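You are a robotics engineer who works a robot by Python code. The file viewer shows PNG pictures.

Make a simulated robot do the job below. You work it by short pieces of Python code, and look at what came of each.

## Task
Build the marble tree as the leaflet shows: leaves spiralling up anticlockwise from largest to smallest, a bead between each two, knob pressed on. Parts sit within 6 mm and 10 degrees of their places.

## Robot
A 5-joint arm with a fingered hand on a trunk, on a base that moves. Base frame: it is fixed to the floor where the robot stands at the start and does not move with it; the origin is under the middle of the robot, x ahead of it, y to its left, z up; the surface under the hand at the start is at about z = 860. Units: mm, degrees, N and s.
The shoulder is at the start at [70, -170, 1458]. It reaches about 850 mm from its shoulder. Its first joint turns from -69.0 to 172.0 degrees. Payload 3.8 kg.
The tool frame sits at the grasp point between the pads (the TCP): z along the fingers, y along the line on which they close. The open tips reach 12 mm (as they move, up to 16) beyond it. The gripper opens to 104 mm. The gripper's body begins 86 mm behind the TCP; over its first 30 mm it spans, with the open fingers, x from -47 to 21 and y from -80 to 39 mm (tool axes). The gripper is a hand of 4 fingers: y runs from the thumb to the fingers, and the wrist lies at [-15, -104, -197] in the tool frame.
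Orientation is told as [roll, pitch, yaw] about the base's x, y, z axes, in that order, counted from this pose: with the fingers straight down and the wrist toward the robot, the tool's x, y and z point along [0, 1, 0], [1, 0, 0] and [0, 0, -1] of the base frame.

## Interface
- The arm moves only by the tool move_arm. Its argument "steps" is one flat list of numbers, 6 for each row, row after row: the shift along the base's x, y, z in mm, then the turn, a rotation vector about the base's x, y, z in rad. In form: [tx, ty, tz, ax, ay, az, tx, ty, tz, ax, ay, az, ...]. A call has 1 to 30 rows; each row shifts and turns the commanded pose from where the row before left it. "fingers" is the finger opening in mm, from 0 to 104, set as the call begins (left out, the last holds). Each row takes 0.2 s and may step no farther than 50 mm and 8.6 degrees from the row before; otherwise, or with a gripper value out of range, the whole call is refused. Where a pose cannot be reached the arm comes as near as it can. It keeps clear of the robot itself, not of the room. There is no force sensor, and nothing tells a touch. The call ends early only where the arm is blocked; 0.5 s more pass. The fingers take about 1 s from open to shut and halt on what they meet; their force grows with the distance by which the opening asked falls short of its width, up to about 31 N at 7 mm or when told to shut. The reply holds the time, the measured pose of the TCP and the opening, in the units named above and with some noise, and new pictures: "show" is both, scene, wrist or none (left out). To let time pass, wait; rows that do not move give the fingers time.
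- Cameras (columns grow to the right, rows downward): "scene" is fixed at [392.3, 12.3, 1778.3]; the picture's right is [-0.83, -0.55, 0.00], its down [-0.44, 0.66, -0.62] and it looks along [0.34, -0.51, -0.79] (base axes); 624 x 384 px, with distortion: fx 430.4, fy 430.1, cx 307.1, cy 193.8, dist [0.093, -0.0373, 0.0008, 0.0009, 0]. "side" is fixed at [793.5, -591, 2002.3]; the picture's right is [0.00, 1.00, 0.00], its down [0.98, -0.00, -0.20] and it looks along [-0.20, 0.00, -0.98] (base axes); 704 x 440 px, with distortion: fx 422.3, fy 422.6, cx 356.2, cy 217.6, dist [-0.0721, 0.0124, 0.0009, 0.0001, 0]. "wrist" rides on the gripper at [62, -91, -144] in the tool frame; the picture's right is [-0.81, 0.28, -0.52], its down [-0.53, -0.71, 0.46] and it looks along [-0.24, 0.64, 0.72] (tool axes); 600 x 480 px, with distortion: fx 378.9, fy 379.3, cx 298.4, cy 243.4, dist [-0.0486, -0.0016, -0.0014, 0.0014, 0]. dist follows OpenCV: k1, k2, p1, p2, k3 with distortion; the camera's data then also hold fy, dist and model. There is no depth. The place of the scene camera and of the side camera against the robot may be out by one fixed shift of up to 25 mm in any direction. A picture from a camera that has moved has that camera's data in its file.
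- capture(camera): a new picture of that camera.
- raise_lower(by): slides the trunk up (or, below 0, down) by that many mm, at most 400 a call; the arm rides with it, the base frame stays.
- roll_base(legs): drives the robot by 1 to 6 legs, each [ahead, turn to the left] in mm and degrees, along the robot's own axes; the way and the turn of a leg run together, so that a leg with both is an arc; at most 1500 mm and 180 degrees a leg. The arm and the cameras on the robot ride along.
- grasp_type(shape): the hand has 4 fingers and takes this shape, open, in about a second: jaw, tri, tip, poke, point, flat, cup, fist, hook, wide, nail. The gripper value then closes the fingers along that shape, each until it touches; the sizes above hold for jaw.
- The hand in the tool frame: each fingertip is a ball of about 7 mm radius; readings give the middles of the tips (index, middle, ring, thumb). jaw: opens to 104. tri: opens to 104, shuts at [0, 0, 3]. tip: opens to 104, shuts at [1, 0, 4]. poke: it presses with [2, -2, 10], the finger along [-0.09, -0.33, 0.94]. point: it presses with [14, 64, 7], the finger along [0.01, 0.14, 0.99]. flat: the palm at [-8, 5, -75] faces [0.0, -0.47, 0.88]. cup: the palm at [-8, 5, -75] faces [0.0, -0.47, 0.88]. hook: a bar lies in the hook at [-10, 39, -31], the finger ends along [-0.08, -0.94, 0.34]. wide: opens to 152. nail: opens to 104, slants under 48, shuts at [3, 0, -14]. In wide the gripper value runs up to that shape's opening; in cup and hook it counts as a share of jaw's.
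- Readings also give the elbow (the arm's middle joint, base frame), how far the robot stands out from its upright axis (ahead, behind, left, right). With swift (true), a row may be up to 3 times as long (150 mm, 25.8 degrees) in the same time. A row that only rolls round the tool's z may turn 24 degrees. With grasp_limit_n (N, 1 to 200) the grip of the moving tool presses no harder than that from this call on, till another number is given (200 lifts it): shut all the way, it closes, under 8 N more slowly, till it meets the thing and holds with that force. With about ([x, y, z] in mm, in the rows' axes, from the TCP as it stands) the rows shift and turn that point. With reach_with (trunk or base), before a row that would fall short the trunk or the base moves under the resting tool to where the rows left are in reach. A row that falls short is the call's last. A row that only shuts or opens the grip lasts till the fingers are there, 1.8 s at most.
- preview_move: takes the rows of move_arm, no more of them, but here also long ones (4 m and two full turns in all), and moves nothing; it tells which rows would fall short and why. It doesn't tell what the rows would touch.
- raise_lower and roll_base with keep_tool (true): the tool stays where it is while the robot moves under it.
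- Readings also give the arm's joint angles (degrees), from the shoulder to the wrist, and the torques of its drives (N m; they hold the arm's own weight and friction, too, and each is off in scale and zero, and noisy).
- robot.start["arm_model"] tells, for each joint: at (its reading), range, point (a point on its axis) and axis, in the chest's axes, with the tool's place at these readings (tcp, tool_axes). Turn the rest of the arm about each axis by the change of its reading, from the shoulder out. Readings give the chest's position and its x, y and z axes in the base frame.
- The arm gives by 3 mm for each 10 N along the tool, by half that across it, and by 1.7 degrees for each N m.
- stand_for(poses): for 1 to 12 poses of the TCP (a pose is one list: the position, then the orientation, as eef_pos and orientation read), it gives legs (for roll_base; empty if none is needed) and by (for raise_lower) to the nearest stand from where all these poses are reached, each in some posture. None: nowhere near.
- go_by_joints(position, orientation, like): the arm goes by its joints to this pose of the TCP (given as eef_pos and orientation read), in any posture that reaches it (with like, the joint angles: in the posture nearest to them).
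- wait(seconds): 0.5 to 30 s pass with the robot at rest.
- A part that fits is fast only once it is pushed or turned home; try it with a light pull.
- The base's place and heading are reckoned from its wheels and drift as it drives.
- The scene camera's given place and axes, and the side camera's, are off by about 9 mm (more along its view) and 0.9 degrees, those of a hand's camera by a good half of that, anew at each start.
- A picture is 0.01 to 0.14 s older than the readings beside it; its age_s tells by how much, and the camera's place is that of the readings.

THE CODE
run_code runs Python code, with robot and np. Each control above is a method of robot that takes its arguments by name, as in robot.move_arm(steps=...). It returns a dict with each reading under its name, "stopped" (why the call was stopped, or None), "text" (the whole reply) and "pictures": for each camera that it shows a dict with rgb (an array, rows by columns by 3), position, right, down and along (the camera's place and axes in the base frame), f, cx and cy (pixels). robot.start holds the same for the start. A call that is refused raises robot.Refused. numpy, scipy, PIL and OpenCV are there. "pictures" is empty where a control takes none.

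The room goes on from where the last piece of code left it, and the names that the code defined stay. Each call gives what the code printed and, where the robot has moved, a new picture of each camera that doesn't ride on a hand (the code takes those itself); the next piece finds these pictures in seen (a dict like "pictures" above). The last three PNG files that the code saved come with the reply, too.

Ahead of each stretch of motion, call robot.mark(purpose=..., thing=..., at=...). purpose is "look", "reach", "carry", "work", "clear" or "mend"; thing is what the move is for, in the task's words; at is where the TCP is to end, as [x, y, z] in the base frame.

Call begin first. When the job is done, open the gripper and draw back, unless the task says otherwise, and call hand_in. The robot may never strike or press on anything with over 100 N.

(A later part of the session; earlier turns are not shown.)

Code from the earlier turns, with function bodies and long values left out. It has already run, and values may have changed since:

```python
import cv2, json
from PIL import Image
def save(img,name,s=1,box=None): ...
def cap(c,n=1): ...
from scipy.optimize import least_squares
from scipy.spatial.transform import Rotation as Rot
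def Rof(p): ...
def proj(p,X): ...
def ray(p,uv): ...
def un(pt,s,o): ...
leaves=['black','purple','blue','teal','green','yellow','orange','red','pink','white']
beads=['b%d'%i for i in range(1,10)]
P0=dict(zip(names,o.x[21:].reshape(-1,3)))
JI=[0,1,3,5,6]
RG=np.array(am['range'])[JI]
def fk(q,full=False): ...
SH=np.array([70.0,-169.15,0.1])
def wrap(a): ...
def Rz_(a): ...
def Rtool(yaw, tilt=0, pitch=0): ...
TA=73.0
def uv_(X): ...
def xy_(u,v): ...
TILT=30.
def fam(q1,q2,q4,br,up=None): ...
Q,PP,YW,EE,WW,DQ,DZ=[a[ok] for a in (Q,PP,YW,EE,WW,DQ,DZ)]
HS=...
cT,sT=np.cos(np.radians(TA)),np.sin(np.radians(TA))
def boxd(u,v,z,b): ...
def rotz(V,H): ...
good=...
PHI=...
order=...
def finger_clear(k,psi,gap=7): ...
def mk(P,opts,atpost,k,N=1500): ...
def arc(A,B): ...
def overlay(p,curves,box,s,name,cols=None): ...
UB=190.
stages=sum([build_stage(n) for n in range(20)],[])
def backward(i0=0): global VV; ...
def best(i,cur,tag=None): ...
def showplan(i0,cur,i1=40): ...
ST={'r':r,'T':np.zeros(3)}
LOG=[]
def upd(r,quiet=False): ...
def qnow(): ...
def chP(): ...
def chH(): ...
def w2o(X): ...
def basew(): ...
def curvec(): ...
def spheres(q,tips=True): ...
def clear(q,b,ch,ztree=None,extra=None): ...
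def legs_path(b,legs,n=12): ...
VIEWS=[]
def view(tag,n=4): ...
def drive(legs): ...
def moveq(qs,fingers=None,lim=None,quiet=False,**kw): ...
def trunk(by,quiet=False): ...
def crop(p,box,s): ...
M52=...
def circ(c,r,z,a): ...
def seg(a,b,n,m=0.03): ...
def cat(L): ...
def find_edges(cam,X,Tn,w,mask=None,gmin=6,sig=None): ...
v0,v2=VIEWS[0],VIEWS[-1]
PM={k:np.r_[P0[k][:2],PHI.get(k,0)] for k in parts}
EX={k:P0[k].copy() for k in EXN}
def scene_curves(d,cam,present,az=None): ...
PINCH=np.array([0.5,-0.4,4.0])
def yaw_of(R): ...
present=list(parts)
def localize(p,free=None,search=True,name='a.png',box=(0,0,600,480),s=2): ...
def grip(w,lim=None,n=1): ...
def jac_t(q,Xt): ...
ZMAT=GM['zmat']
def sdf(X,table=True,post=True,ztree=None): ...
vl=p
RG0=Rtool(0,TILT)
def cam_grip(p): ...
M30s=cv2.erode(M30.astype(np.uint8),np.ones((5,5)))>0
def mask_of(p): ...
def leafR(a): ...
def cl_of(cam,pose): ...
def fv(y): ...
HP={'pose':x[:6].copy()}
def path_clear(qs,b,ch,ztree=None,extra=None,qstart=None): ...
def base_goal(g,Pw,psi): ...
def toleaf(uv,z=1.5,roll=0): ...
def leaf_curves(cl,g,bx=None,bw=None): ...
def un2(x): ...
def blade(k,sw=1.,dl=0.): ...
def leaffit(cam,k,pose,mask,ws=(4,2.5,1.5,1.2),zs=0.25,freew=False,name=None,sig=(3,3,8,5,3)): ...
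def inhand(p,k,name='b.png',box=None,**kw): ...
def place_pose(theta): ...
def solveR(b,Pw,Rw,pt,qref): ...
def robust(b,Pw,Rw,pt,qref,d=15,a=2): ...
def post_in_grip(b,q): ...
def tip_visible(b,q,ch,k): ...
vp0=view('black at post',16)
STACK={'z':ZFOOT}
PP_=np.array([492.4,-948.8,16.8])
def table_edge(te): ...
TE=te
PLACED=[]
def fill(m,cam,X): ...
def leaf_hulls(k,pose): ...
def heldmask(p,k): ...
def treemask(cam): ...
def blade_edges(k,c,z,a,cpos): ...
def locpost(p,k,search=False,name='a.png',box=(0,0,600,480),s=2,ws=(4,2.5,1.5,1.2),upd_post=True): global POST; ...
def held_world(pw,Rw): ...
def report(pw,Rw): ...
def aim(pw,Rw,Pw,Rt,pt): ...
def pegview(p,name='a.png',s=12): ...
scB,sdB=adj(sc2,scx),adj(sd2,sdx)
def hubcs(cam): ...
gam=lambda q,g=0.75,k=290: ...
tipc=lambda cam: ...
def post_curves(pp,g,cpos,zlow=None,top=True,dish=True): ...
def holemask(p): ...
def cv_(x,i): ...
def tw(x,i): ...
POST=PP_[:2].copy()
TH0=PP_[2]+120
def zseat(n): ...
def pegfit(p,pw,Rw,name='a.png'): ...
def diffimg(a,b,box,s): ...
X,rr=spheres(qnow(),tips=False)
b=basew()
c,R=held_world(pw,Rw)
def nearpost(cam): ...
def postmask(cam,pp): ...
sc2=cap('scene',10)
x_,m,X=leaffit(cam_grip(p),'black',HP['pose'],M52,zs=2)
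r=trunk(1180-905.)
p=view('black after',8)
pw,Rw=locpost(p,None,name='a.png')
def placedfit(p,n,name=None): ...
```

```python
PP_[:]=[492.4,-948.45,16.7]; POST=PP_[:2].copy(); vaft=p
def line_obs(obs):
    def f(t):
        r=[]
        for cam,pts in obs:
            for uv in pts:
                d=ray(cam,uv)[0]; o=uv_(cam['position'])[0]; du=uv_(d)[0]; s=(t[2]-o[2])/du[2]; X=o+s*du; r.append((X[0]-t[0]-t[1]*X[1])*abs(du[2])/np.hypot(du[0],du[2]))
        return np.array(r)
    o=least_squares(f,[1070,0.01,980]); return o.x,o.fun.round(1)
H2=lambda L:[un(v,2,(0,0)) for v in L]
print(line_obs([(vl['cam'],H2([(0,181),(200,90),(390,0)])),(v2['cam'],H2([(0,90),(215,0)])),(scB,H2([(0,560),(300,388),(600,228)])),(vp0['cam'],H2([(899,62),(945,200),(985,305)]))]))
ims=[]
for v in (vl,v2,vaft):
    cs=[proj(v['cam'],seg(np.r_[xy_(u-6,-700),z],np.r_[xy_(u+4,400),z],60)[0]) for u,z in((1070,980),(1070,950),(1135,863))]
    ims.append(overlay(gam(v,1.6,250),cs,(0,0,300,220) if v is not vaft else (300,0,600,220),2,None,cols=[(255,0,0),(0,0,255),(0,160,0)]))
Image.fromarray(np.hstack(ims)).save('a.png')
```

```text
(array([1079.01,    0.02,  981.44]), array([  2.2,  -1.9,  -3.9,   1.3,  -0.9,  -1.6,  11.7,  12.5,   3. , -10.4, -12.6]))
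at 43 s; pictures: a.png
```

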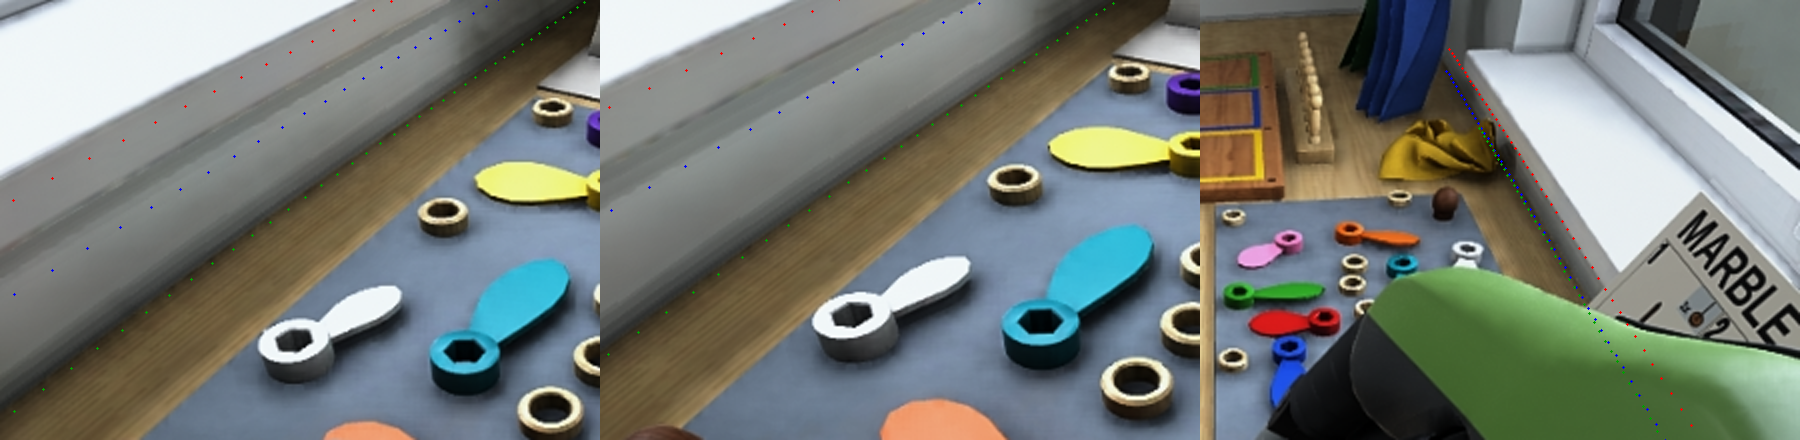

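```python
_sdf1=sdf
def sdf(X,table=True,post=True,ztree=None):
    X=np.array(X,float); u=X[...,0]*sT-X[...,1]*cT; v=X[...,0]*cT+X[...,1]*sT
    return np.minimum(_sdf1(X,table,post,ztree),boxd(u,v,X[...,2],(1086,1300,-915,2000,942,985)))
HS[6]=[-9,15,-38,10]; HS[7]=[-27,15,-42,10]
_sc0=scene_curves
def scene_curves(d,cam,present,az=None):
    out=_sc0(d,cam,present,az); out['edge']=table_edge(TE); return out
for k in leaves[1:]: PHI[k]=PHI[k]
def build_stage(n):
    k=order[n]
    Pp=np.r_[P0[k][:2],ZMAT+8.5 if k!='knob' else ZMAT+20]; Pq=np.r_[POST,zseat(n)+8]
    if k in leaves:
        o=[(s*100+dl,s,dl) for s in(1,-1) for dl in range(-30,31,5)]
        a=[(t,wrap(PHI[k]-s*90+dl),abs(dl)/40) for t,s,dl in o]; b=[(t,wrap(TH0+30*n-s*90+dl),0) for t,s,dl in o]
        B_=mk(Pq,b,True,k,99999); a=[x for x in a if x[0] in B_[:,10]]; A_=mk(Pp,a,False,k,2500); B_=mk(Pq,[x for x in b if x[0] in A_[:,10]],True,k,2500)
    else:
        A_=mk(Pp,[(0,p,0) for p in range(-150,121,10)],False,k,2500); B_=mk(Pq,[(0,p,0) for p in range(-50,100,10)],True,k,2500)
    for L in (A_,B_): L[:,11]+=np.maximum(np.abs(L[:,8])-150,0)/12+np.maximum(26-L[:,6],0)/10
    return [A_,B_]
def cands(P,psi,atpost,zlow=None):
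    P=np.array(P,float)
    s=good&(PP[:,2]>(-305 if atpost else -540)); idx=np.nonzero(s)[0]
    H=wrap(psi-YW[idx]); B=P[:2]-rotz(PP[idx,:2],H); ch=P[2]-PP[idx,2]
    k=(B[:,0]*sT-B[:,1]*cT<UB)&(ch>950); idx,H,B,ch=idx[k],H[k],B[k],ch[k]
    if not len(idx): return None
    t=np.linspace(0,1,5)[None,:,None]
    A=np.concatenate([WW[idx,None]*(1-t)+EE[idx,None]*t,EE[idx,None]*(1-t)+SH*t],1)
    A=rotz(A,H[:,None])+np.c_[B,ch][:,None]
    cl=(sdf(A)-65).min(1); k=cl>30
    return dict(i=idx[k],H=H[k],B=B[k],ch=ch[k],cl=cl[k])
UB=200.
for n in range(1,20): stages[2*n:2*n+2]=build_stage(n)
print([len(s) for s in stages]); backward(2); showplan(2,curvec(),12)
```

```text
[2500, 2500, 2500, 2500, 730, 6, 2500, 2500, 2500, 2500, 2500, 2500, 2500, 2500, 2500, 2500, 2500, 2059, 2500, 2500, 2500, 2500, 2500, 2500, 2500, 2500, 163, 2500, 2500, 2500, 1080, 2500, 2500, 2500, 2500, 2500, 233, 2500, 1297, 2500]
b1     pick  uvH [ 164. -286.   61.] ch 1400.0 q [-50.  60.  53.  47.  95.] psi 40.0 tag 0.0 rel [ 161. -563. -521.] arc [696.  -7.   5.]
b1     place uvH [ 196. -259.  -13.] ch 1222.0 q [-44. 105.  80.   7. 151.] psi -50.0 tag 0.0 rel [ 515. -542. -303.] arc [ 45. -74.  -0.]
purple pick  uvH [ 159. -135.   28.] ch 1339.0 q [ 18.  48.  46. -57. 120.] psi -94.0 tag -90.0 rel [ 428. -731. -460.] arc [ 18.  41. 128.]
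purple place uvH [ 144. -144.    2.] ch 1233.0 q [-50.  92.  43.  24. 160.] psi -63.0 tag -90.0 rel [ 367. -783. -303.] arc [-18. -26.   0.]
b5     pick  uvH [ 138. -150.   63.] ch 1327.0 q [-40.  68.  36.  39. 125.] psi 10.0 tag 0.0 rel [ 212. -728. -448.] arc [-9. 61.  0.]
b5     place uvH [ -53. -901.   53.] ch 1248.0 q [-44.  92.  48.  35. 143.] psi 10.0 tag 0.0 rel [ 399. -709. -304.] arc [-776.  -10.   -4.]
blue   pick  uvH [  86. -499.   54.] ch 1214.0 q [-47. 100.  78.   0. 155.] psi 4.0 tag -80.0 rel [ 484. -596. -336.] arc [425.   1.   1.]
blue   place uvH [ 102. -480.   13.] ch 1258.0 q [-44.  98.  60.  49. 122.] psi 7.0 tag -80.0 rel [ 419. -567. -303.] arc [ 26. -41.  -1.]
b6     pick  uvH [ 171. -377.   69.] ch 1211.0 q [-44. 100.  83.   3. 147.] psi 30.0 tag 0.0 rel [ 491. -542. -332.] arc [129.  56.  -3.]
b6     place uvH [ 147. -404.   -6.] ch 1259.0 q [-42. 108.  88.   9. 145.] psi -30.0 tag 0.0 rel [ 520. -469. -290.] arc [-39. -74.   0.]
at 43 s; pictures: none, as the robot has not moved
```

```python
def sample_tilt(tl,step=2.):
    up=Rtool(0,tl).T@np.array([0,0,1.]); G=np.meshgrid(np.arange(-62,120,step),np.arange(-15,143,step),np.arange(8,140,step),[1,-1],indexing='ij'); G=[g.ravel() for g in G]
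    q,P,yw,E,Wr=fam(*G,up=up); ok=np.isfinite(yw)&(np.abs(q[:,3])<110)&(np.abs(q[:,4])<168)&(np.hypot(P[:,0],P[:,1])>520)&(E[:,2]-P[:,2]>110)&(P[:,2]>-570)
    G=[g[ok] for g in G]; q,P,yw,E,Wr=[a[ok] for a in (q,P,yw,E,Wr)]; J=[]
    for i in range(3):
        H=[g.astype(float) for g in G]; H[i]=H[i]+0.01; q2,P2,y2,_,_=fam(*H,up=up); J.append(np.c_[(P2-P),wrap(y2-yw),wrap(q2-q)]/0.01)
    J=np.nan_to_num(np.stack(J,-1),nan=1e3); D=J@np.linalg.pinv(J[:,[0,1,3]]); s=np.array([20,20,3.])
    return dict(q=q,P=P,yw=yw,E=E,W=Wr,dq=np.linalg.norm(D[:,4:]*s,axis=2).max(1),dz=np.linalg.norm(D[:,2]*s,axis=1))
SM={tl:sample_tilt(tl) for tl in(28,32,36)}
for tl,s in SM.items():
    for psi in(-73,-68,-63,-58,-53):
        H=wrap(psi-s['yw']); B=POST-rotz(s['P'][:,:2],H); k=(B[:,0]*sT-B[:,1]*cT<205)&(s['P'][:,2]>-300)
        for br in(0,1):
            kk=k&((s['q'][:,0]>-30)==br)
            if not kk.any(): continue
            c=s['dq']+s['dz']/15+np.maximum(np.abs(s['q'][:,4])-160,0); i=np.nonzero(kk)[0][c[kk].argmin()]
            print(tl,psi,kk.sum(),'uvH',np.r_[uv_(np.r_[B[i],0])[0,:2],H[i]].round(),s['q'][i].round(),s['P'][i].round(),s['dq'][i].round(),s['dz'][i].round())
for tl in(30,34,38):
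    print(tl,[(psi,round((sdf(np.r_[P0['purple'][:2],879]+(np.r_[HS,[[-44,36,-88,4],[-38,38,-60,4]]][:,:3]-PINCH)@Rtool(psi,tl).T,table=False)-np.r_[HS[:,3],4,4]).min())) for psi in(-103,-98,-93,-88,-83)])
print(uv_(P0['purple']),uv_(EX['L4']),uv_(EX['L1']))
```

```text
28 -73 403 uvH [ 157. -259.  -23.] [ -62.  141.   82.  -12. -163.] [ 644. -435. -292.] 6.0 29.0
28 -73 16865 uvH [ -122. -1070.    79.] [ 46.  69.   8. -57. 108.] [ 218. -897. -297.] 13.0 92.0
28 -68 579 uvH [ 115. -312.  -18.] [ -62.  141.   82.  -12. -163.] [ 644. -435. -292.] 6.0 29.0
28 -68 16820 uvH [  -92. -1145.    84.] [ 46.  69.   8. -57. 108.] [ 218. -897. -297.] 13.0 92.0
28 -63 877 uvH [ 205. -139.  -11.] [-50. 103.  60.  15. 159.] [ 474. -679. -296.] 7.0 31.0
28 -63 16748 uvH [  -56. -1216.    89.] [ 46.  69.   8. -57. 108.] [ 218. -897. -297.] 13.0 92.0
28 -58 1340 uvH [ 205. -214.  -16.] [-48. 111.  78.   4. 160.] [ 535. -557. -291.] 6.0 24.0
28 -58 16643 uvH [  -13. -1285.    94.] [ 46.  69.   8. -57. 108.] [ 218. -897. -297.] 13.0 92.0
28 -53 1891 uvH [ 162. -281.  -11.] [-48. 111.  82.   0. 160.] [ 533. -539. -300.] 6.0 22.0
28 -53 16512 uvH [   35. -1349.    99.] [ 46.  69.   8. -57. 108.] [ 218. -897. -297.] 13.0 92.0
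32 -73 1480 uvH [ 100. -287.  -17.] [ -62.  137.   78.  -11. -160.] [ 645. -481. -281.] 6.0 29.0
32 -73 15590 uvH [  174. -1422.   111.] [ 38.  69.  18. -84. 137.] [ 164. -858. -282.] 11.0 18.0
32 -68 1715 uvH [  61. -345.  -12.] [ -62.  137.   78.  -11. -160.] [ 645. -481. -281.] 6.0 29.0
32 -68 15536 uvH [  204. -1453.   114.] [ 38.  69.  16. -81. 135.] [ 161. -864. -289.] 11.0 18.0
32 -63 2041 uvH [  27. -407.   -7.] [ -62.  137.   78.  -11. -160.] [ 645. -481. -281.] 6.0 29.0
32 -63 15464 uvH [  -57. -1231.    90.] [ 44.  69.   8. -54. 112.] [ 216. -906. -296.] 12.0 88.0
32 -58 2488 uvH [  -1. -471.   -2.] [ -62.  137.   78.  -11. -160.] [ 645. -481. -281.] 6.0 29.0
32 -58 15367 uvH [  -13. -1300.    95.] [ 44.  69.   8. -54. 112.] [ 216. -906. -296.] 12.0 88.0
32 -53 2997 uvH [ 184. -327.  -13.] [-44. 109.  94.  -8. 158.] [ 532. -475. -299.] 6.0 21.0
32 -53 15213 uvH [   36. -1364.   100.] [ 44.  69.   8. -54. 112.] [ 216. -906. -296.] 12.0 88.0
36 -73 3472 uvH [ 134. -316.  -21.] [ -54.  139.   92.  -19. -160.] [ 641. -407. -248.] 6.0 26.0
36 -73 14161 uvH [ -109. -1135.    84.] [ 40.  69.   8. -52. 120.] [ 199. -913. -300.] 11.0 81.0
36 -68 3838 uvH [  98. -371.  -16.] [ -54.  139.   92.  -19. -160.] [ 641. -407. -248.] 6.0 26.0
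36 -68 14104 uvH [  -74. -1208.    89.] [ 40.  69.   8. -52. 120.] [ 199. -913. -300.] 11.0 81.0
36 -63 4202 uvH [  66. -429.  -11.] [ -54.  139.   92.  -19. -160.] [ 641. -407. -248.] 6.0 26.0
36 -63 14044 uvH [  -32. -1278.    94.] [ 40.  69.   8. -52. 120.] [ 199. -913. -300.] 11.0 81.0
36 -58 4683 uvH [ 178. -290.  -12.] [-42. 103.  88.  -4. 159.] [ 525. -523. -299.] 6.0 23.0
36 -58 13947 uvH [   16. -1344.    99.] [ 40.  69.   8. -52. 120.] [ 199. -913. -300.] 11.0 81.0
36 -53 5105 uvH [ 202. -343.  -16.] [-40. 109. 100.  -9. 159.] [ 539. -429. -276.] 6.0 23.0
36 -53 13797 uvH [   69. -1406.   104.] [ 40.  69.   8. -52. 120.] [ 199. -913. -300.] 11.0 81.0
30 [(-103, 22), (-98, 16), (-93, 11), (-88, 6), (-83, 1)]
34 [(-103, 22), (-98, 16), (-93, 10), (-88, 5), (-83, -1)]
38 [(-103, 22), (-98, 16), (-93, 10), (-88, 4), (-83, -2)]
[[ 978.4  -348.73  884.5 ]] [[ 883.58 -427.86  865.26]] [[1036.49 -429.61 1127.21]]
at 43 s; pictures: none, as the robot has not moved
```

```python
a8=np.radians(22.5+45*np.arange(8)); FOOT=np.r_[294.5*np.c_[np.cos(a8),np.sin(a8)],[[95,309],[-95,309],[95,-309],[-95,-309]]]
def gap(B,H):
    """clearance of the base's outline to the sideboard"""
    B=np.asarray(B); H=np.asarray(H); u=B[...,0]*sT-B[...,1]*cT; v=B[...,0]*cT+B[...,1]*sT; a=np.radians(H-(TA-90))
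    return 556+0.01*(v+400)-u-(np.cos(a)[...,None]*FOOT[:,0]-np.sin(a)[...,None]*FOOT[:,1]).max(-1)
GAP=35
good=(DQ<9.5)&(DZ<75)&(Q[:,0]>-56)&(Q[:,1]<137)&(Q[:,1]>0)&(Q[:,2]>18)&(Q[:,2]<130)&(np.abs(Q[:,3])<103)&(np.abs(Q[:,4])<165)
def cands(P,psi,atpost,zlow=None):
    P=np.array(P,float)
    s=good&(PP[:,2]>(-305 if atpost else -540)); idx=np.nonzero(s)[0]
    H=wrap(psi-YW[idx]); B=P[:2]-rotz(PP[idx,:2],H); ch=P[2]-PP[idx,2]
    k=(gap(B,H)>GAP)&(ch>950); idx,H,B,ch=idx[k],H[k],B[k],ch[k]
    if not len(idx): return None
    t=np.linspace(0,1,5)[None,:,None]
    A=np.concatenate([WW[idx,None]*(1-t)+EE[idx,None]*t,EE[idx,None]*(1-t)+SH*t],1)
    A=rotz(A,H[:,None])+np.c_[B,ch][:,None]
    cl=(sdf(A)-65).min(1); k=cl>30
    return dict(i=idx[k],H=H[k],B=B[k],ch=ch[k],cl=cl[k])
def trans(A,B):
    d=B[None,:,:2]-A[:,None,:2]; dH=wrap(B[None,:,2]-A[:,None,2]); Hm=np.radians(A[:,None,2]+dH/2)
    al=d[...,0]*np.cos(Hm)+d[...,1]*np.sin(Hm); e=-d[...,0]*np.sin(Hm)+d[...,1]*np.cos(Hm)
    sag=-al/2*np.tan(np.radians(dH)/4); mid=(A[:,None,:2]+B[None,:,:2])/2+sag[...,None]*np.stack([-np.sin(Hm),np.cos(Hm)],-1)
    um=mid[...,0]*sT-mid[...,1]*cT
    c=np.abs(al)/300+np.abs(dH)/45+np.where(np.abs(e)<8,np.abs(e)/16,1.5+np.abs(e)/60)+np.maximum(um-215,0)/10
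    return c+np.abs(B[None,:,4:9]-A[:,None,4:9]).max(2)/70
PHI['purple']=166.3
for n in range(1,20): stages[2*n:2*n+2]=build_stage(n)
print([len(s) for s in stages]); backward(2); showplan(2,curvec(),10)
def qpen(q): return np.sum(np.maximum(0,np.maximum(RG[:,0]+np.array([9,10,20,10,12])-q,q-RG[:,1]+np.array([10,10,10,10,12]))))/3
def best_arc(b0,g,Pw,Rw,pt,zlo,zhi,da=70,dt=9,extra=None,verbose=True):
    """single arc near the planned stand g with a robust posture"""
    a0,t0,e=arc(b0,g); out=[]
    def ev(a,t):
        pa=legs_path(b0,[(a,t)],8); b=pa[-1]; gp=gap(pa[1:,:2],pa[1:,2]).min()
        if gp<GAP-7: return
        q,z=solveR(b,Pw,Rw,pt,g[4:9])
        if q is None or np.abs(q-g[4:9]).max()>45 or not(zlo-5<z<zhi+60): return
        rb=robust(b,Pw,Rw,pt,q,12,1.8)
        if rb is None: return
        q,z,z0,z1,dq=rb
        c=dq/2+(z1-z0)/60+qpen(q)+max(0,zlo-z0)/4+max(0,z-zhi)/25+np.linalg.norm(b[:2]-g[:2])/80+abs(wrap(b[2]-g[2]))/12+max(0,GAP+10-gp)/8
        out.append((c,a,t,b,q,z,z0,z1,dq,gp))
    for a in np.linspace(a0-da,a0+da,9):
        for t in np.linspace(t0-dt,t0+dt,9): ev(a,t)
    if not out: return None
    c,a1,t1=min(out,key=lambda o:o[0])[:3]
    for a in a1+np.array([-1,0,1])*da/8:
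        for t in t1+np.array([-1,0,1])*dt/8: ev(a,t)
    o=min(out,key=lambda o:o[0])
    if verbose: print('arc %.0f %.1f (resid %.0f) cost %.1f q'%(o[1],o[2],e,o[0]),o[4].round(),'z %.0f [%.0f %.0f] dq %.1f gap %.0f'%o[5:])
    return o
CUR={}
def plan_pick(n,psi=None,tilt=TILT,g=None):
    k=order[n]; g=best(2*n,curvec()) if g is None else g; psi=g[9] if psi is None else psi
    CUR.update(n=n,k=k,g=g,psi=psi,tilt=tilt,tag=g[10],zg=ZMAT+8.3); Rw=Rtool(psi,tilt)
    o=best_arc(basew(),g,PM[k] if k in PM else P0[k],Rw,PINCH,-555,-200); CUR['arc']=o
    if o is None: print('no arc',arc(basew(),g)); return
    pa=legs_path(basew(),[o[1:3]],30); print(k,'psi',psi,'tag',g[10],'drive clear',round(min(clear(qnow(),b,chP()[2]) for b in pa)),'swing clear',round(path_clear([o[4]],o[3],chP()[2])),'fingers',round(finger_clear(k,psi),1),'hover z',round(chP()[2]+o[5]))
plan_pick(1)
```

```text
[2500, 2500, 2500, 2500, 879, 164, 2500, 2500, 2500, 2500, 2500, 2500, 2500, 2500, 2500, 2500, 2500, 2500, 2500, 2500, 2500, 2500, 2500, 2500, 2500, 2500, 359, 2500, 2500, 2500, 1587, 2500, 2500, 2500, 2500, 2500, 743, 2500, 2165, 2500]
b1     pick  uvH [ 147. -335.   64.] ch 1327.0 q [-54.  72.  50.  61.  94.] psi 60.0 tag 0.0 rel [ 183. -580. -448.] arc [645.  -4.  -1.]
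b1     place uvH [ 117. -363.   -3.] ch 1222.0 q [-44. 105.  80.   7. 151.] psi -40.0 tag 0.0 rel [ 515. -542. -303.] arc [-43. -67.   4.]
purple pick  uvH [ 165. -320.   52.] ch 1417.0 q [ 13.  48.  26. -51. 140.] psi -94.0 tag -90.0 rel [ 262. -771. -538.] arc [67. 55.  0.]
purple place uvH [ 241. -272.  -21.] ch 1231.0 q [-47. 115.  98. -15. 165.] psi -63.0 tag -90.0 rel [ 541. -453. -301.] arc [ 96. -73.  -2.]
b5     pick  uvH [ 200. -298.   47.] ch 1190.0 q [-44. 105.  86.   2. 151.] psi 10.0 tag 0.0 rel [ 514. -519. -311.] arc [-52.  68.  -2.]
b5     place uvH [  45. -446.    7.] ch 1232.0 q [-44. 105.  73.  14. 151.] psi -30.0 tag 0.0 rel [ 512. -576. -288.] arc [-218.  -40.    1.]
blue   pick  uvH [ 161. -364.   32.] ch 1168.0 q [-42. 112. 103.  -8. 152.] psi 4.0 tag -80.0 rel [ 525. -396. -289.] arc [143.  24.  -2.]
blue   place uvH [ 184. -348.    6.] ch 1250.0 q [-47.  95.  48.  66. 114.] psi 7.0 tag -80.0 rel [ 358. -602. -295.] arc [ 28. -26.  -0.]
arc 645 -4.2 (resid -1) cost 1.6 q [-54.  73.  50.  61.  94.] z -448 [-459 -436] dq 2.5 gap 91
b1 psi 60.0 tag 0.0 drive clear 23 swing clear 129 fingers 18.4 hover z 1025
at 43 s; pictures: none, as the robot has not moved
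```

```python
def name_of(k): return {'knob':'knob'}.get(k, k+' leaf' if k in leaves else 'bead')
def partxy(k): return PM[k][:2] if k in PM else P0[k][:2]
def go_pick():
    k=CUR['k']; o=CUR['arc']
    robot.mark(purpose="reach",thing=name_of(k),at=[float(v) for v in np.r_[w2o(partxy(k)),CUR['zg']+3]])
    drive(CUR.get('legs') or [o[1:3]]); CUR['legs']=None
    p=view(k+' stand',4); pw,Rw=localize(p,name='a.png'); print('base',basew(),'planned',o[3]); return pw,Rw
def swing(pw,Rw,openw=None):
    k=CUR['k']; Rt=Rtool(CUR['psi'],CUR['tilt']); H=chH()+ST['T'][2]; pf,Rf=fk(qnow()); b=np.r_[(pw-Rz_(H)@pf)[:2],H]
    q,z=solveR(b,partxy(k),Rt,PINCH,CUR['arc'][4]); z+=chP()[2]; cl=path_clear([q],b,chP()[2]); print('to',q,'hover z',round(z),'clear',round(cl))
    assert z>CUR['zg']+32 and cl>8
    moveq([q],fingers=openw or (47 if k in beads else 50))
    p=view(k+' hover',6); pw,Rw=localize(p,name='b.png'); off_part(pw,Rw); return pw,Rw
def off_part(pw,Rw):
    pp=pw+Rw@PINCH; e=rotz(pp[:2]-partxy(CUR['k']),-yaw_of(Rw)); print('  pinch off part (grip xy)',e,'above mat',round(pp[2]-ZMAT,1)); return e
pw,Rw=go_pick()
```

```text
t 47.1 stopped None tcp [752.1, -379.1, 1182.0] [36.7, -1.8, 56.2] w 46.3 q [-44.   84.3  29.8  81.2 115.9] chest [42.9, -357.6, 1472.1] H 66.55
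loc [ 5.77  6.55  0.65  0.    0.01 -0.09  0.    0.    0.  ] n 329 med 0.21 T [11.8  -0.95 -1.96] pinch [ 748.05 -403.52 1179.81] yaw 54.2 tilt 36.7 pitch 1.7
base [  42.45 -359.81   64.59] planned [  41.76 -363.02   64.3 ]
at 47 s; pictures: scene, side, a.png
```

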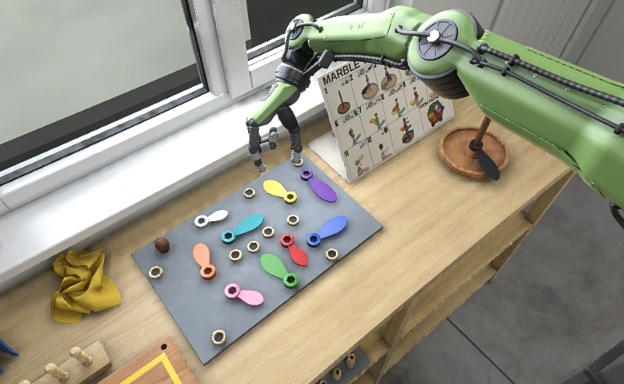

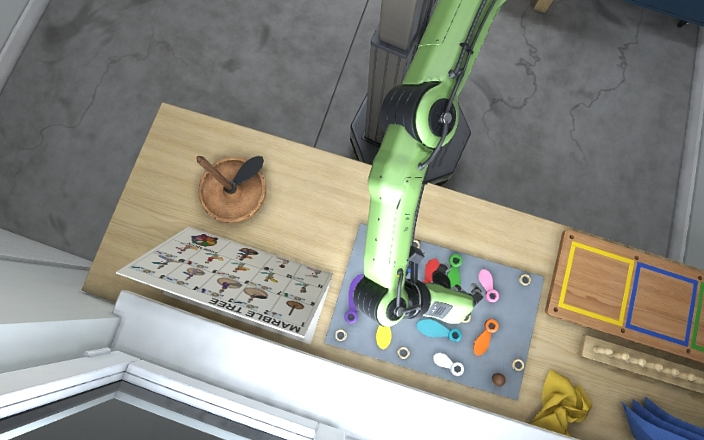

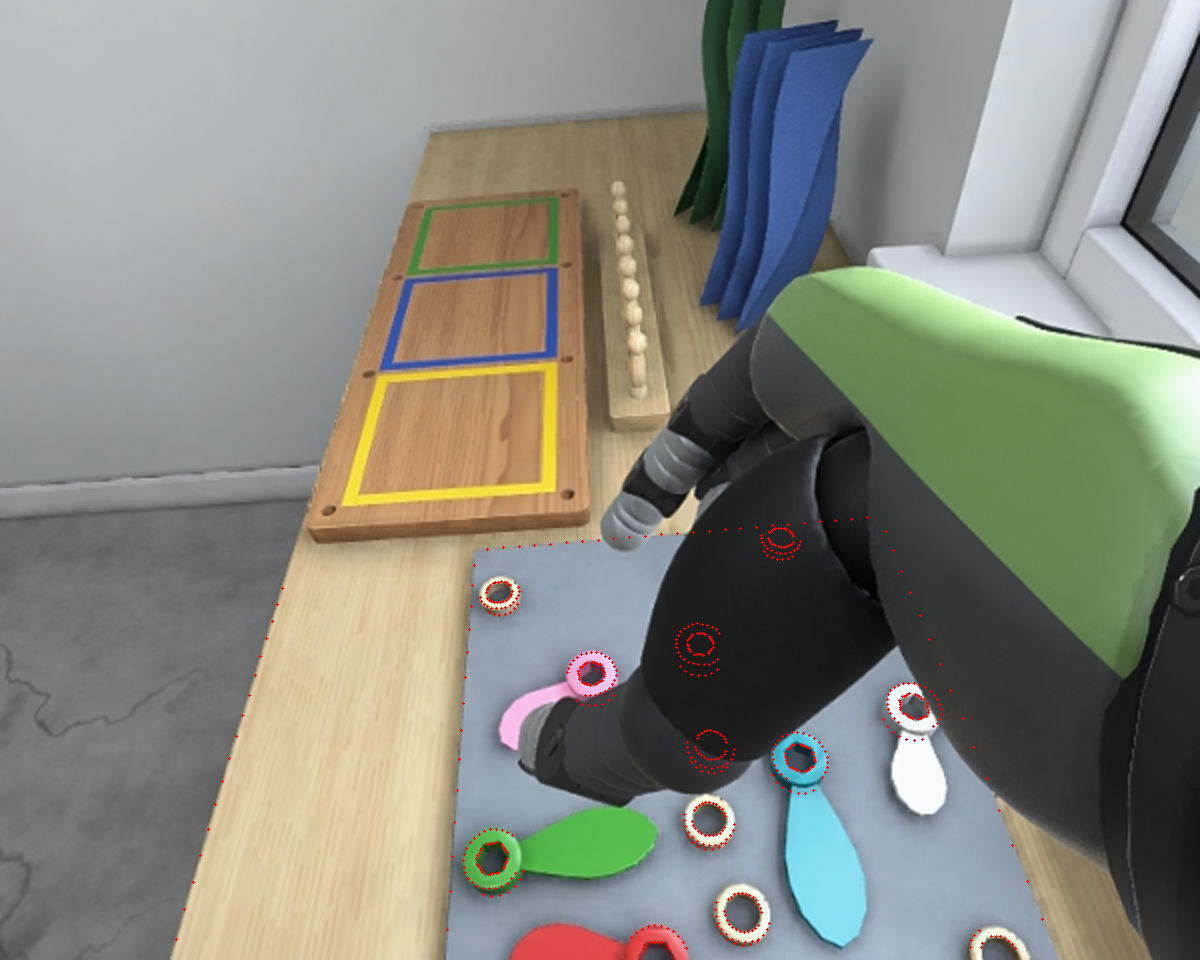

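```python
_sdf2=sdf
def sdf(X,table=True,post=True,ztree=None):
    X=np.array(X,float); u=X[...,0]*sT-X[...,1]*cT; v=X[...,0]*cT+X[...,1]*sT
    return np.minimum(_sdf2(X,table,post,ztree),boxd(u,v,X[...,2],(930,1140,380,1100,0,1300)))
pw,Rw=swing(pw,Rw)
pw,Rw=localize(VIEWS[-1],CUR['k'],search=False,name='b.png'); off_part(pw,Rw)
```

```text
to [-54.56  71.99  49.79  61.79  93.59] hover z 1023 clear 127
t 49.5 stopped None tcp [651.0, -425.5, 1026.4] [30.1, 0.2, 61.7] w 46.0 q [-54.6  72.1  50.   61.4  93.9] chest [42.6, -356.9, 1472.6] H 66.57
loc [-1.23 -0.87 -0.86  0.05 -0.02  0.05  0.    0.    0.  ] n 260 med 0.2 T [10.16 -2.4  -1.91] pinch [ 644.95 -448.05 1022.09] yaw 59.8 tilt 30.0 pitch -0.1
  pinch off part (grip xy) [1.7  0.69] above mat 151.7
loc [-0.03  0.06 -0.83  0.03 -0.02 -0.01  0.36  0.16  0.  ] n 263 med 0.19 T [10.21 -2.22 -1.92] pinch [ 644.92 -447.98 1022.13] yaw 59.8 tilt 30.0 pitch -0.1
  pinch off part (grip xy) [1.43 0.98] above mat 151.8
at 50 s; pictures: scene, side, b.png
```

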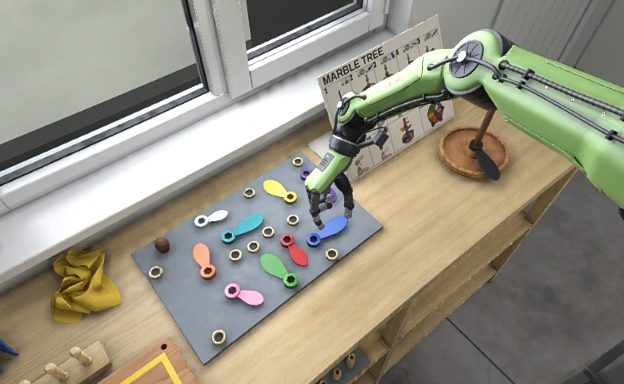

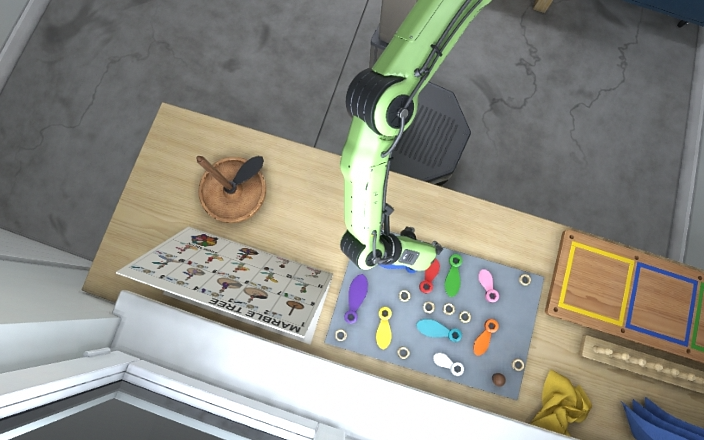

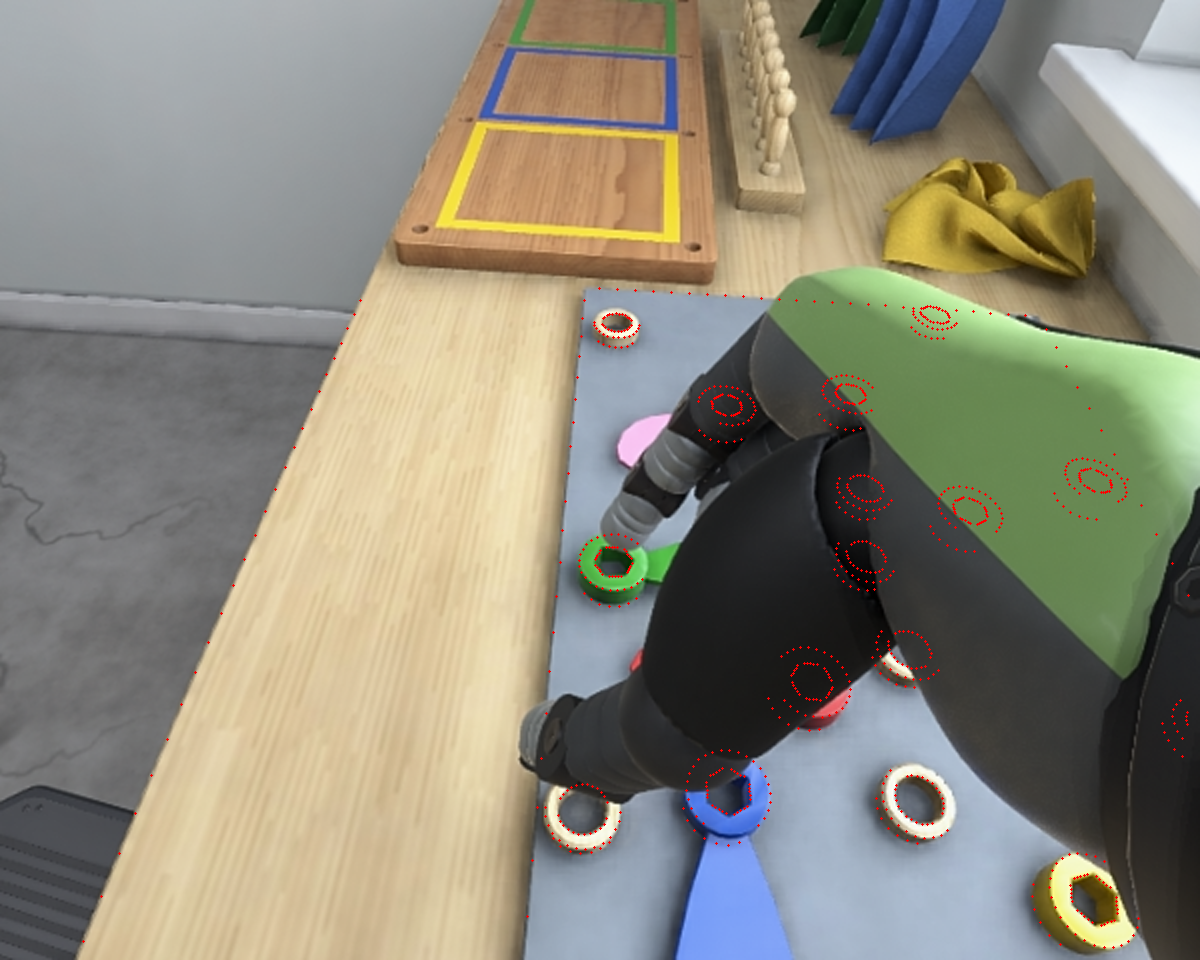

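```python
def descend(pw,Rw,zg=None):
    k=CUR['k']; zg=zg or CUR['zg']; pp=pw+Rw@PINCH; tq=np.array(ST['r']['joint torques'])[JI]
    r=trunk(zg-pp[2]); print('dtq',np.array(r['joint torques'])[JI]-tq)
    p=view(k+' low',6); pw,Rw=localize(p,k if k in PM else None,search=False,name='a.png',box=(170,180,450,430),s=4); off_part(pw,Rw); return pw,Rw
pw,Rw=descend(pw,Rw,ZMAT+8.6)
```

```text
t 51.7 stopped None tcp [650.9, -425.7, 883.2] [29.9, -0.2, 62.0] w 46.0 q [-54.3  72.1  49.7  61.8  93.7] chest [42.9, -356.3, 1329.3] H 66.57
dtq [-0.8  -0.19 -0.02 -0.02 -0.05]
loc [ 0.08  0.12 -0.61 -0.03 -0.01 -0.12 -0.8  -0.41  0.  ] n 459 med 0.25 T [11.25 -0.73 -2.04] pinch [ 645.06 -448.2   879.36] yaw 59.9 tilt 29.9 pitch 0.2
  pinch off part (grip xy) [2.08 0.25] above mat 9.0
at 52 s; pictures: scene, side, a.png
```

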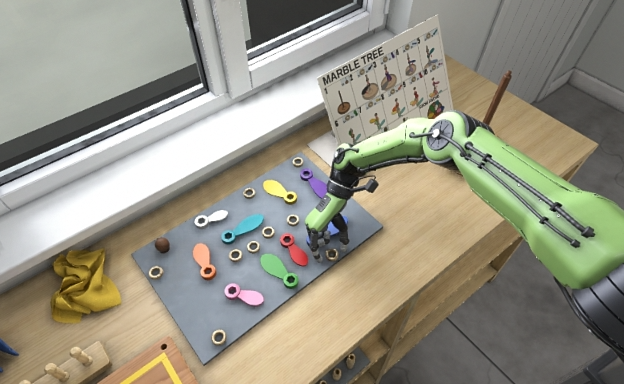

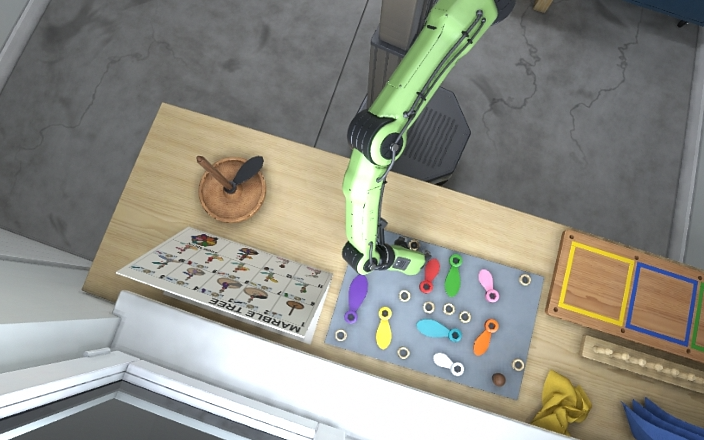

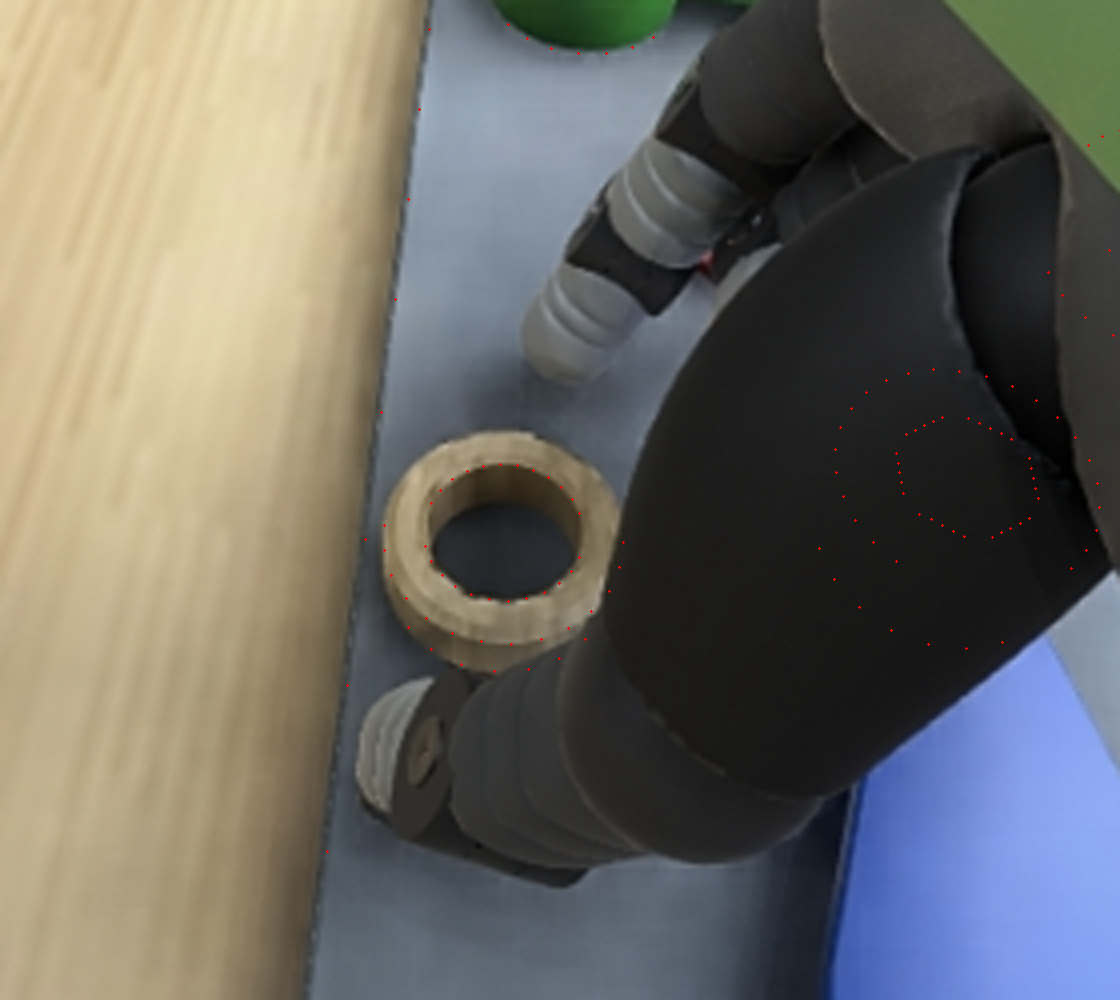

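```python
BG=dict(ra=10.6,rb=9.7,ci=1.0,Rt=13.6,Rb=15.0,co=1.5,hb=11.)
def bead_curves(cl,g):
    az=np.degrees(np.arctan2(cl[1],cl[0])); h=g['hb']/2; o=np.zeros(2)
    return cat([circ(o,g['ra'],h,az+np.linspace(-60,60,14)),circ(o,g['rb'],h-g['ci'],az+180+np.linspace(-85,85,18)),circ(o,g['rb'],-h+g['ci'],az+180+np.linspace(-55,55,14)),
                circ(o,g['Rb'],h-g['co'],az+np.linspace(-130,130,36)),circ(o,g['Rb'],-h+g['co'],az+np.linspace(-75,75,14))])
def beadfit(cam,pose,mask,ws=(3,2,1.4,1.1),zs=0.3,free=()):
    x=np.r_[pose,[BG[k] for k in free]]; x0=x.copy(); G=lambda x:{**BG,**dict(zip(free,x[6:]))}
    def pts(x,cl): X,T=bead_curves(cl,G(x)); R=leafR(x[3:6]); return x[:3]+X@R.T,T@R.T
    for w in ws:
        cl=cl_of(cam,x[:6]); e,n,ok=find_edges(cam,*pts(x,cl),w,mask,gmin=4)
        o=least_squares(lambda x:np.r_[(((proj(cam,pts(x,cl)[0])-e)*n).sum(1)/0.45)[ok],(x-x0)/np.r_[3,3,zs,0.01,4,4,[0.5]*len(free)]],x,loss='cauchy',max_nfev=12); x=o.x
    if free: print(dict(zip(free,x[6:].round(2))))
    return x[:6],np.median(np.abs(o.fun[:ok.sum()]))*.45,pts(x,cl)[0]
def inhand(p,k,name='b.png',box=None,**kw):
    cg=cam_grip(p); x,m,X=(leaffit(cg,k,HP['pose'],M30s,**kw) if k in leaves else beadfit(cg,HP['pose'],M30s,**kw)); HP['pose']=x; print('in hand',x,'med',round(m,2)); uv=proj(cg,X)
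    if name:
        lo=np.maximum(uv.min(0)-14,0).astype(int); hi=np.minimum(uv.max(0)+14,[600,480]).astype(int); overlay(gam(p,.8,265),[uv],box or (*lo,*hi),5 if k in leaves else 9,name)
    return x
def close_on(pw,Rw,lim=20,want=7.8):
    k=CUR['k']; pp=pw+Rw@PINCH; dz=float(np.clip(ZMAT+want-pp[2],-1.6,1.0)); e=rotz(pp[:2]-partxy(k),-yaw_of(Rw)); dxy=rotz(rotz([-np.clip(e[0],-1.,1.),0],yaw_of(Rw)),-ST['T'][2])*0
    st_=[float(dxy[0]),float(dxy[1]),dz,0,0,0]+[0.]*6*5
    if not robot.preview_move(steps=st_)['text'].startswith('every'): st_[:3]=[0,0,0]; print('no sink')
    r=upd(robot.move_arm(steps=st_,fingers=0,grasp_limit_n=lim)); print('tips',r['fingertips'][0],r['fingertips'][3],'tq',np.array(r['joint torques'])[JI])
    p=view(k+' gripped',8); present.remove(k) if k in present else None; pw,Rw=localize(p,search=False,name=None)
    Rg=Rw@RG0.T; pp=pw+Rw@PINCH; h=14 if k in leaves else 11; c=Rg.T@(np.r_[partxy(k),ZMAT+h/2+(0.4 if k in leaves else 0)]-pp); c[0]=-0.4
    Rl=Rg.T@(leafR([PM[k][2],1,1]) if k in leaves else Rz_(yaw_of(Rw))); HP['pose']=np.r_[c,Rot.from_matrix(Rl).as_euler('ZYX',degrees=True)]; HP['k']=k; print('expected',HP['pose'])
    return p
p=close_on(pw,Rw); inhand(p,CUR['k'],free=('ra','rb','Rb'))
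```

```text
t 53.4 stopped None tcp [651.3, -425.0, 885.1] [29.9, 0.0, 62.0] w 19.1 q [-54.4  72.3  49.6  62.   93.9] chest [39.6, -356.3, 1329.6] H 66.57
tips [1.4, 11.6, 2.2] [4.0, -16.5, 2.3] tq [-2.53  7.79 -1.38 -0.18 -0.05]
loc [ 0.27 -0.33 -0.42 -0.01  0.02 -0.02  0.    0.    0.  ] n 427 med 0.25 T [11.66 -0.86 -2.06] pinch [ 644.79 -447.54  881.34] yaw 60.0 tilt 30.0 pitch 0.0
expected [-0.4  -0.82 -5.48 -0.    0.03 -0.02]
{'ra': np.float64(10.85), 'rb': np.float64(10.54), 'Rb': np.float64(15.62)}
in hand [-1.49 -1.43 -5.46 -0.    3.34 -3.1 ] med 0.46
at 53 s; pictures: scene, side, b.png
```

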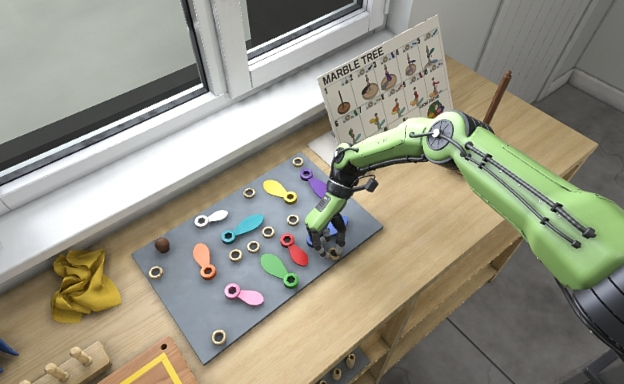

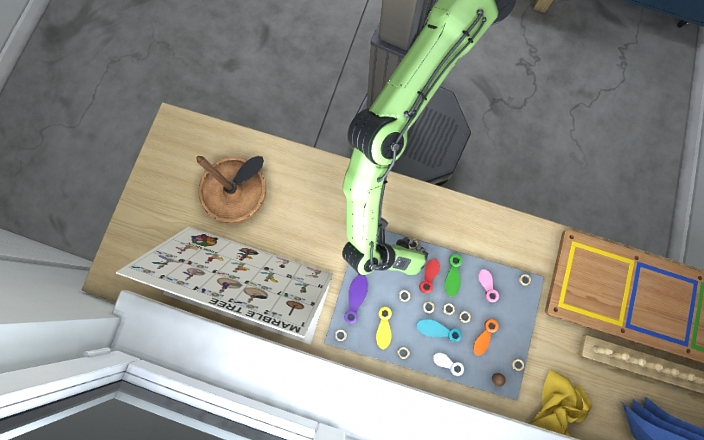

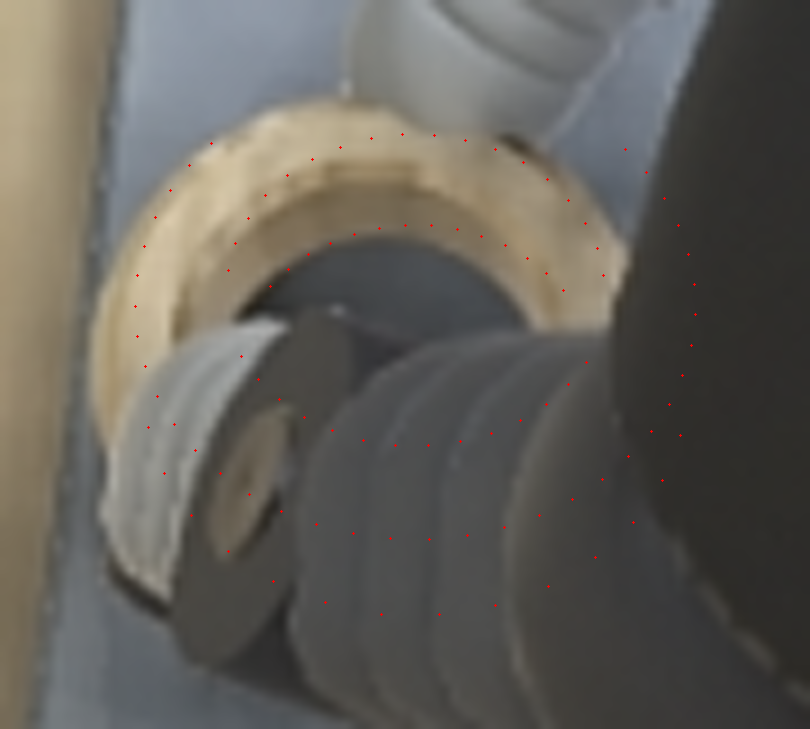

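```python
vb=p; present.append('b1')
sc2=cap('scene',16); sd2=cap('side',16)
A=crop(gam(vb,.7),(240,230,370,380),6); B=crop(gam(VIEWS[-2],.7),(240,230,370,380),6)
Image.fromarray(np.hstack([B,A])).save('a.png')
Image.fromarray(np.hstack([crop(gam(sc2,.8),(305,220,360,270),14),crop(gam(sd2,.8),(385,220,440,270),14)])).save('b.png')
for L in LOG[-3:]: print(L['fingertips'],L['grip_width'],np.array(L['joint torques'])[JI])
print(-jac_t(qnow(),(0,0,8))@[0,0,10.])
```

```text
[[0.3, 31.0, 3.8], [-9.1, -4.4, -47.4], [-24.9, -6.8, -56.6], [0.1, -31.9, 3.6]] 46.0 [-0.58 10.32 -1.26  0.58  0.25]
[[0.3, 31.0, 3.8], [-9.1, -4.4, -47.4], [-24.9, -6.8, -56.6], [0.1, -31.9, 3.6]] 46.0 [-1.38 10.13 -1.28  0.56  0.2 ]
[[1.4, 11.6, 2.2], [-8.3, -3.9, -53.3], [-26.0, -7.8, -61.0], [4.0, -16.5, 2.3]] 19.1 [-2.53  7.79 -1.38 -0.18 -0.05]
[-1.1  -2.4   0.16 -1.17 -0.28]
at 53 s; pictures: a.png, b.png
```

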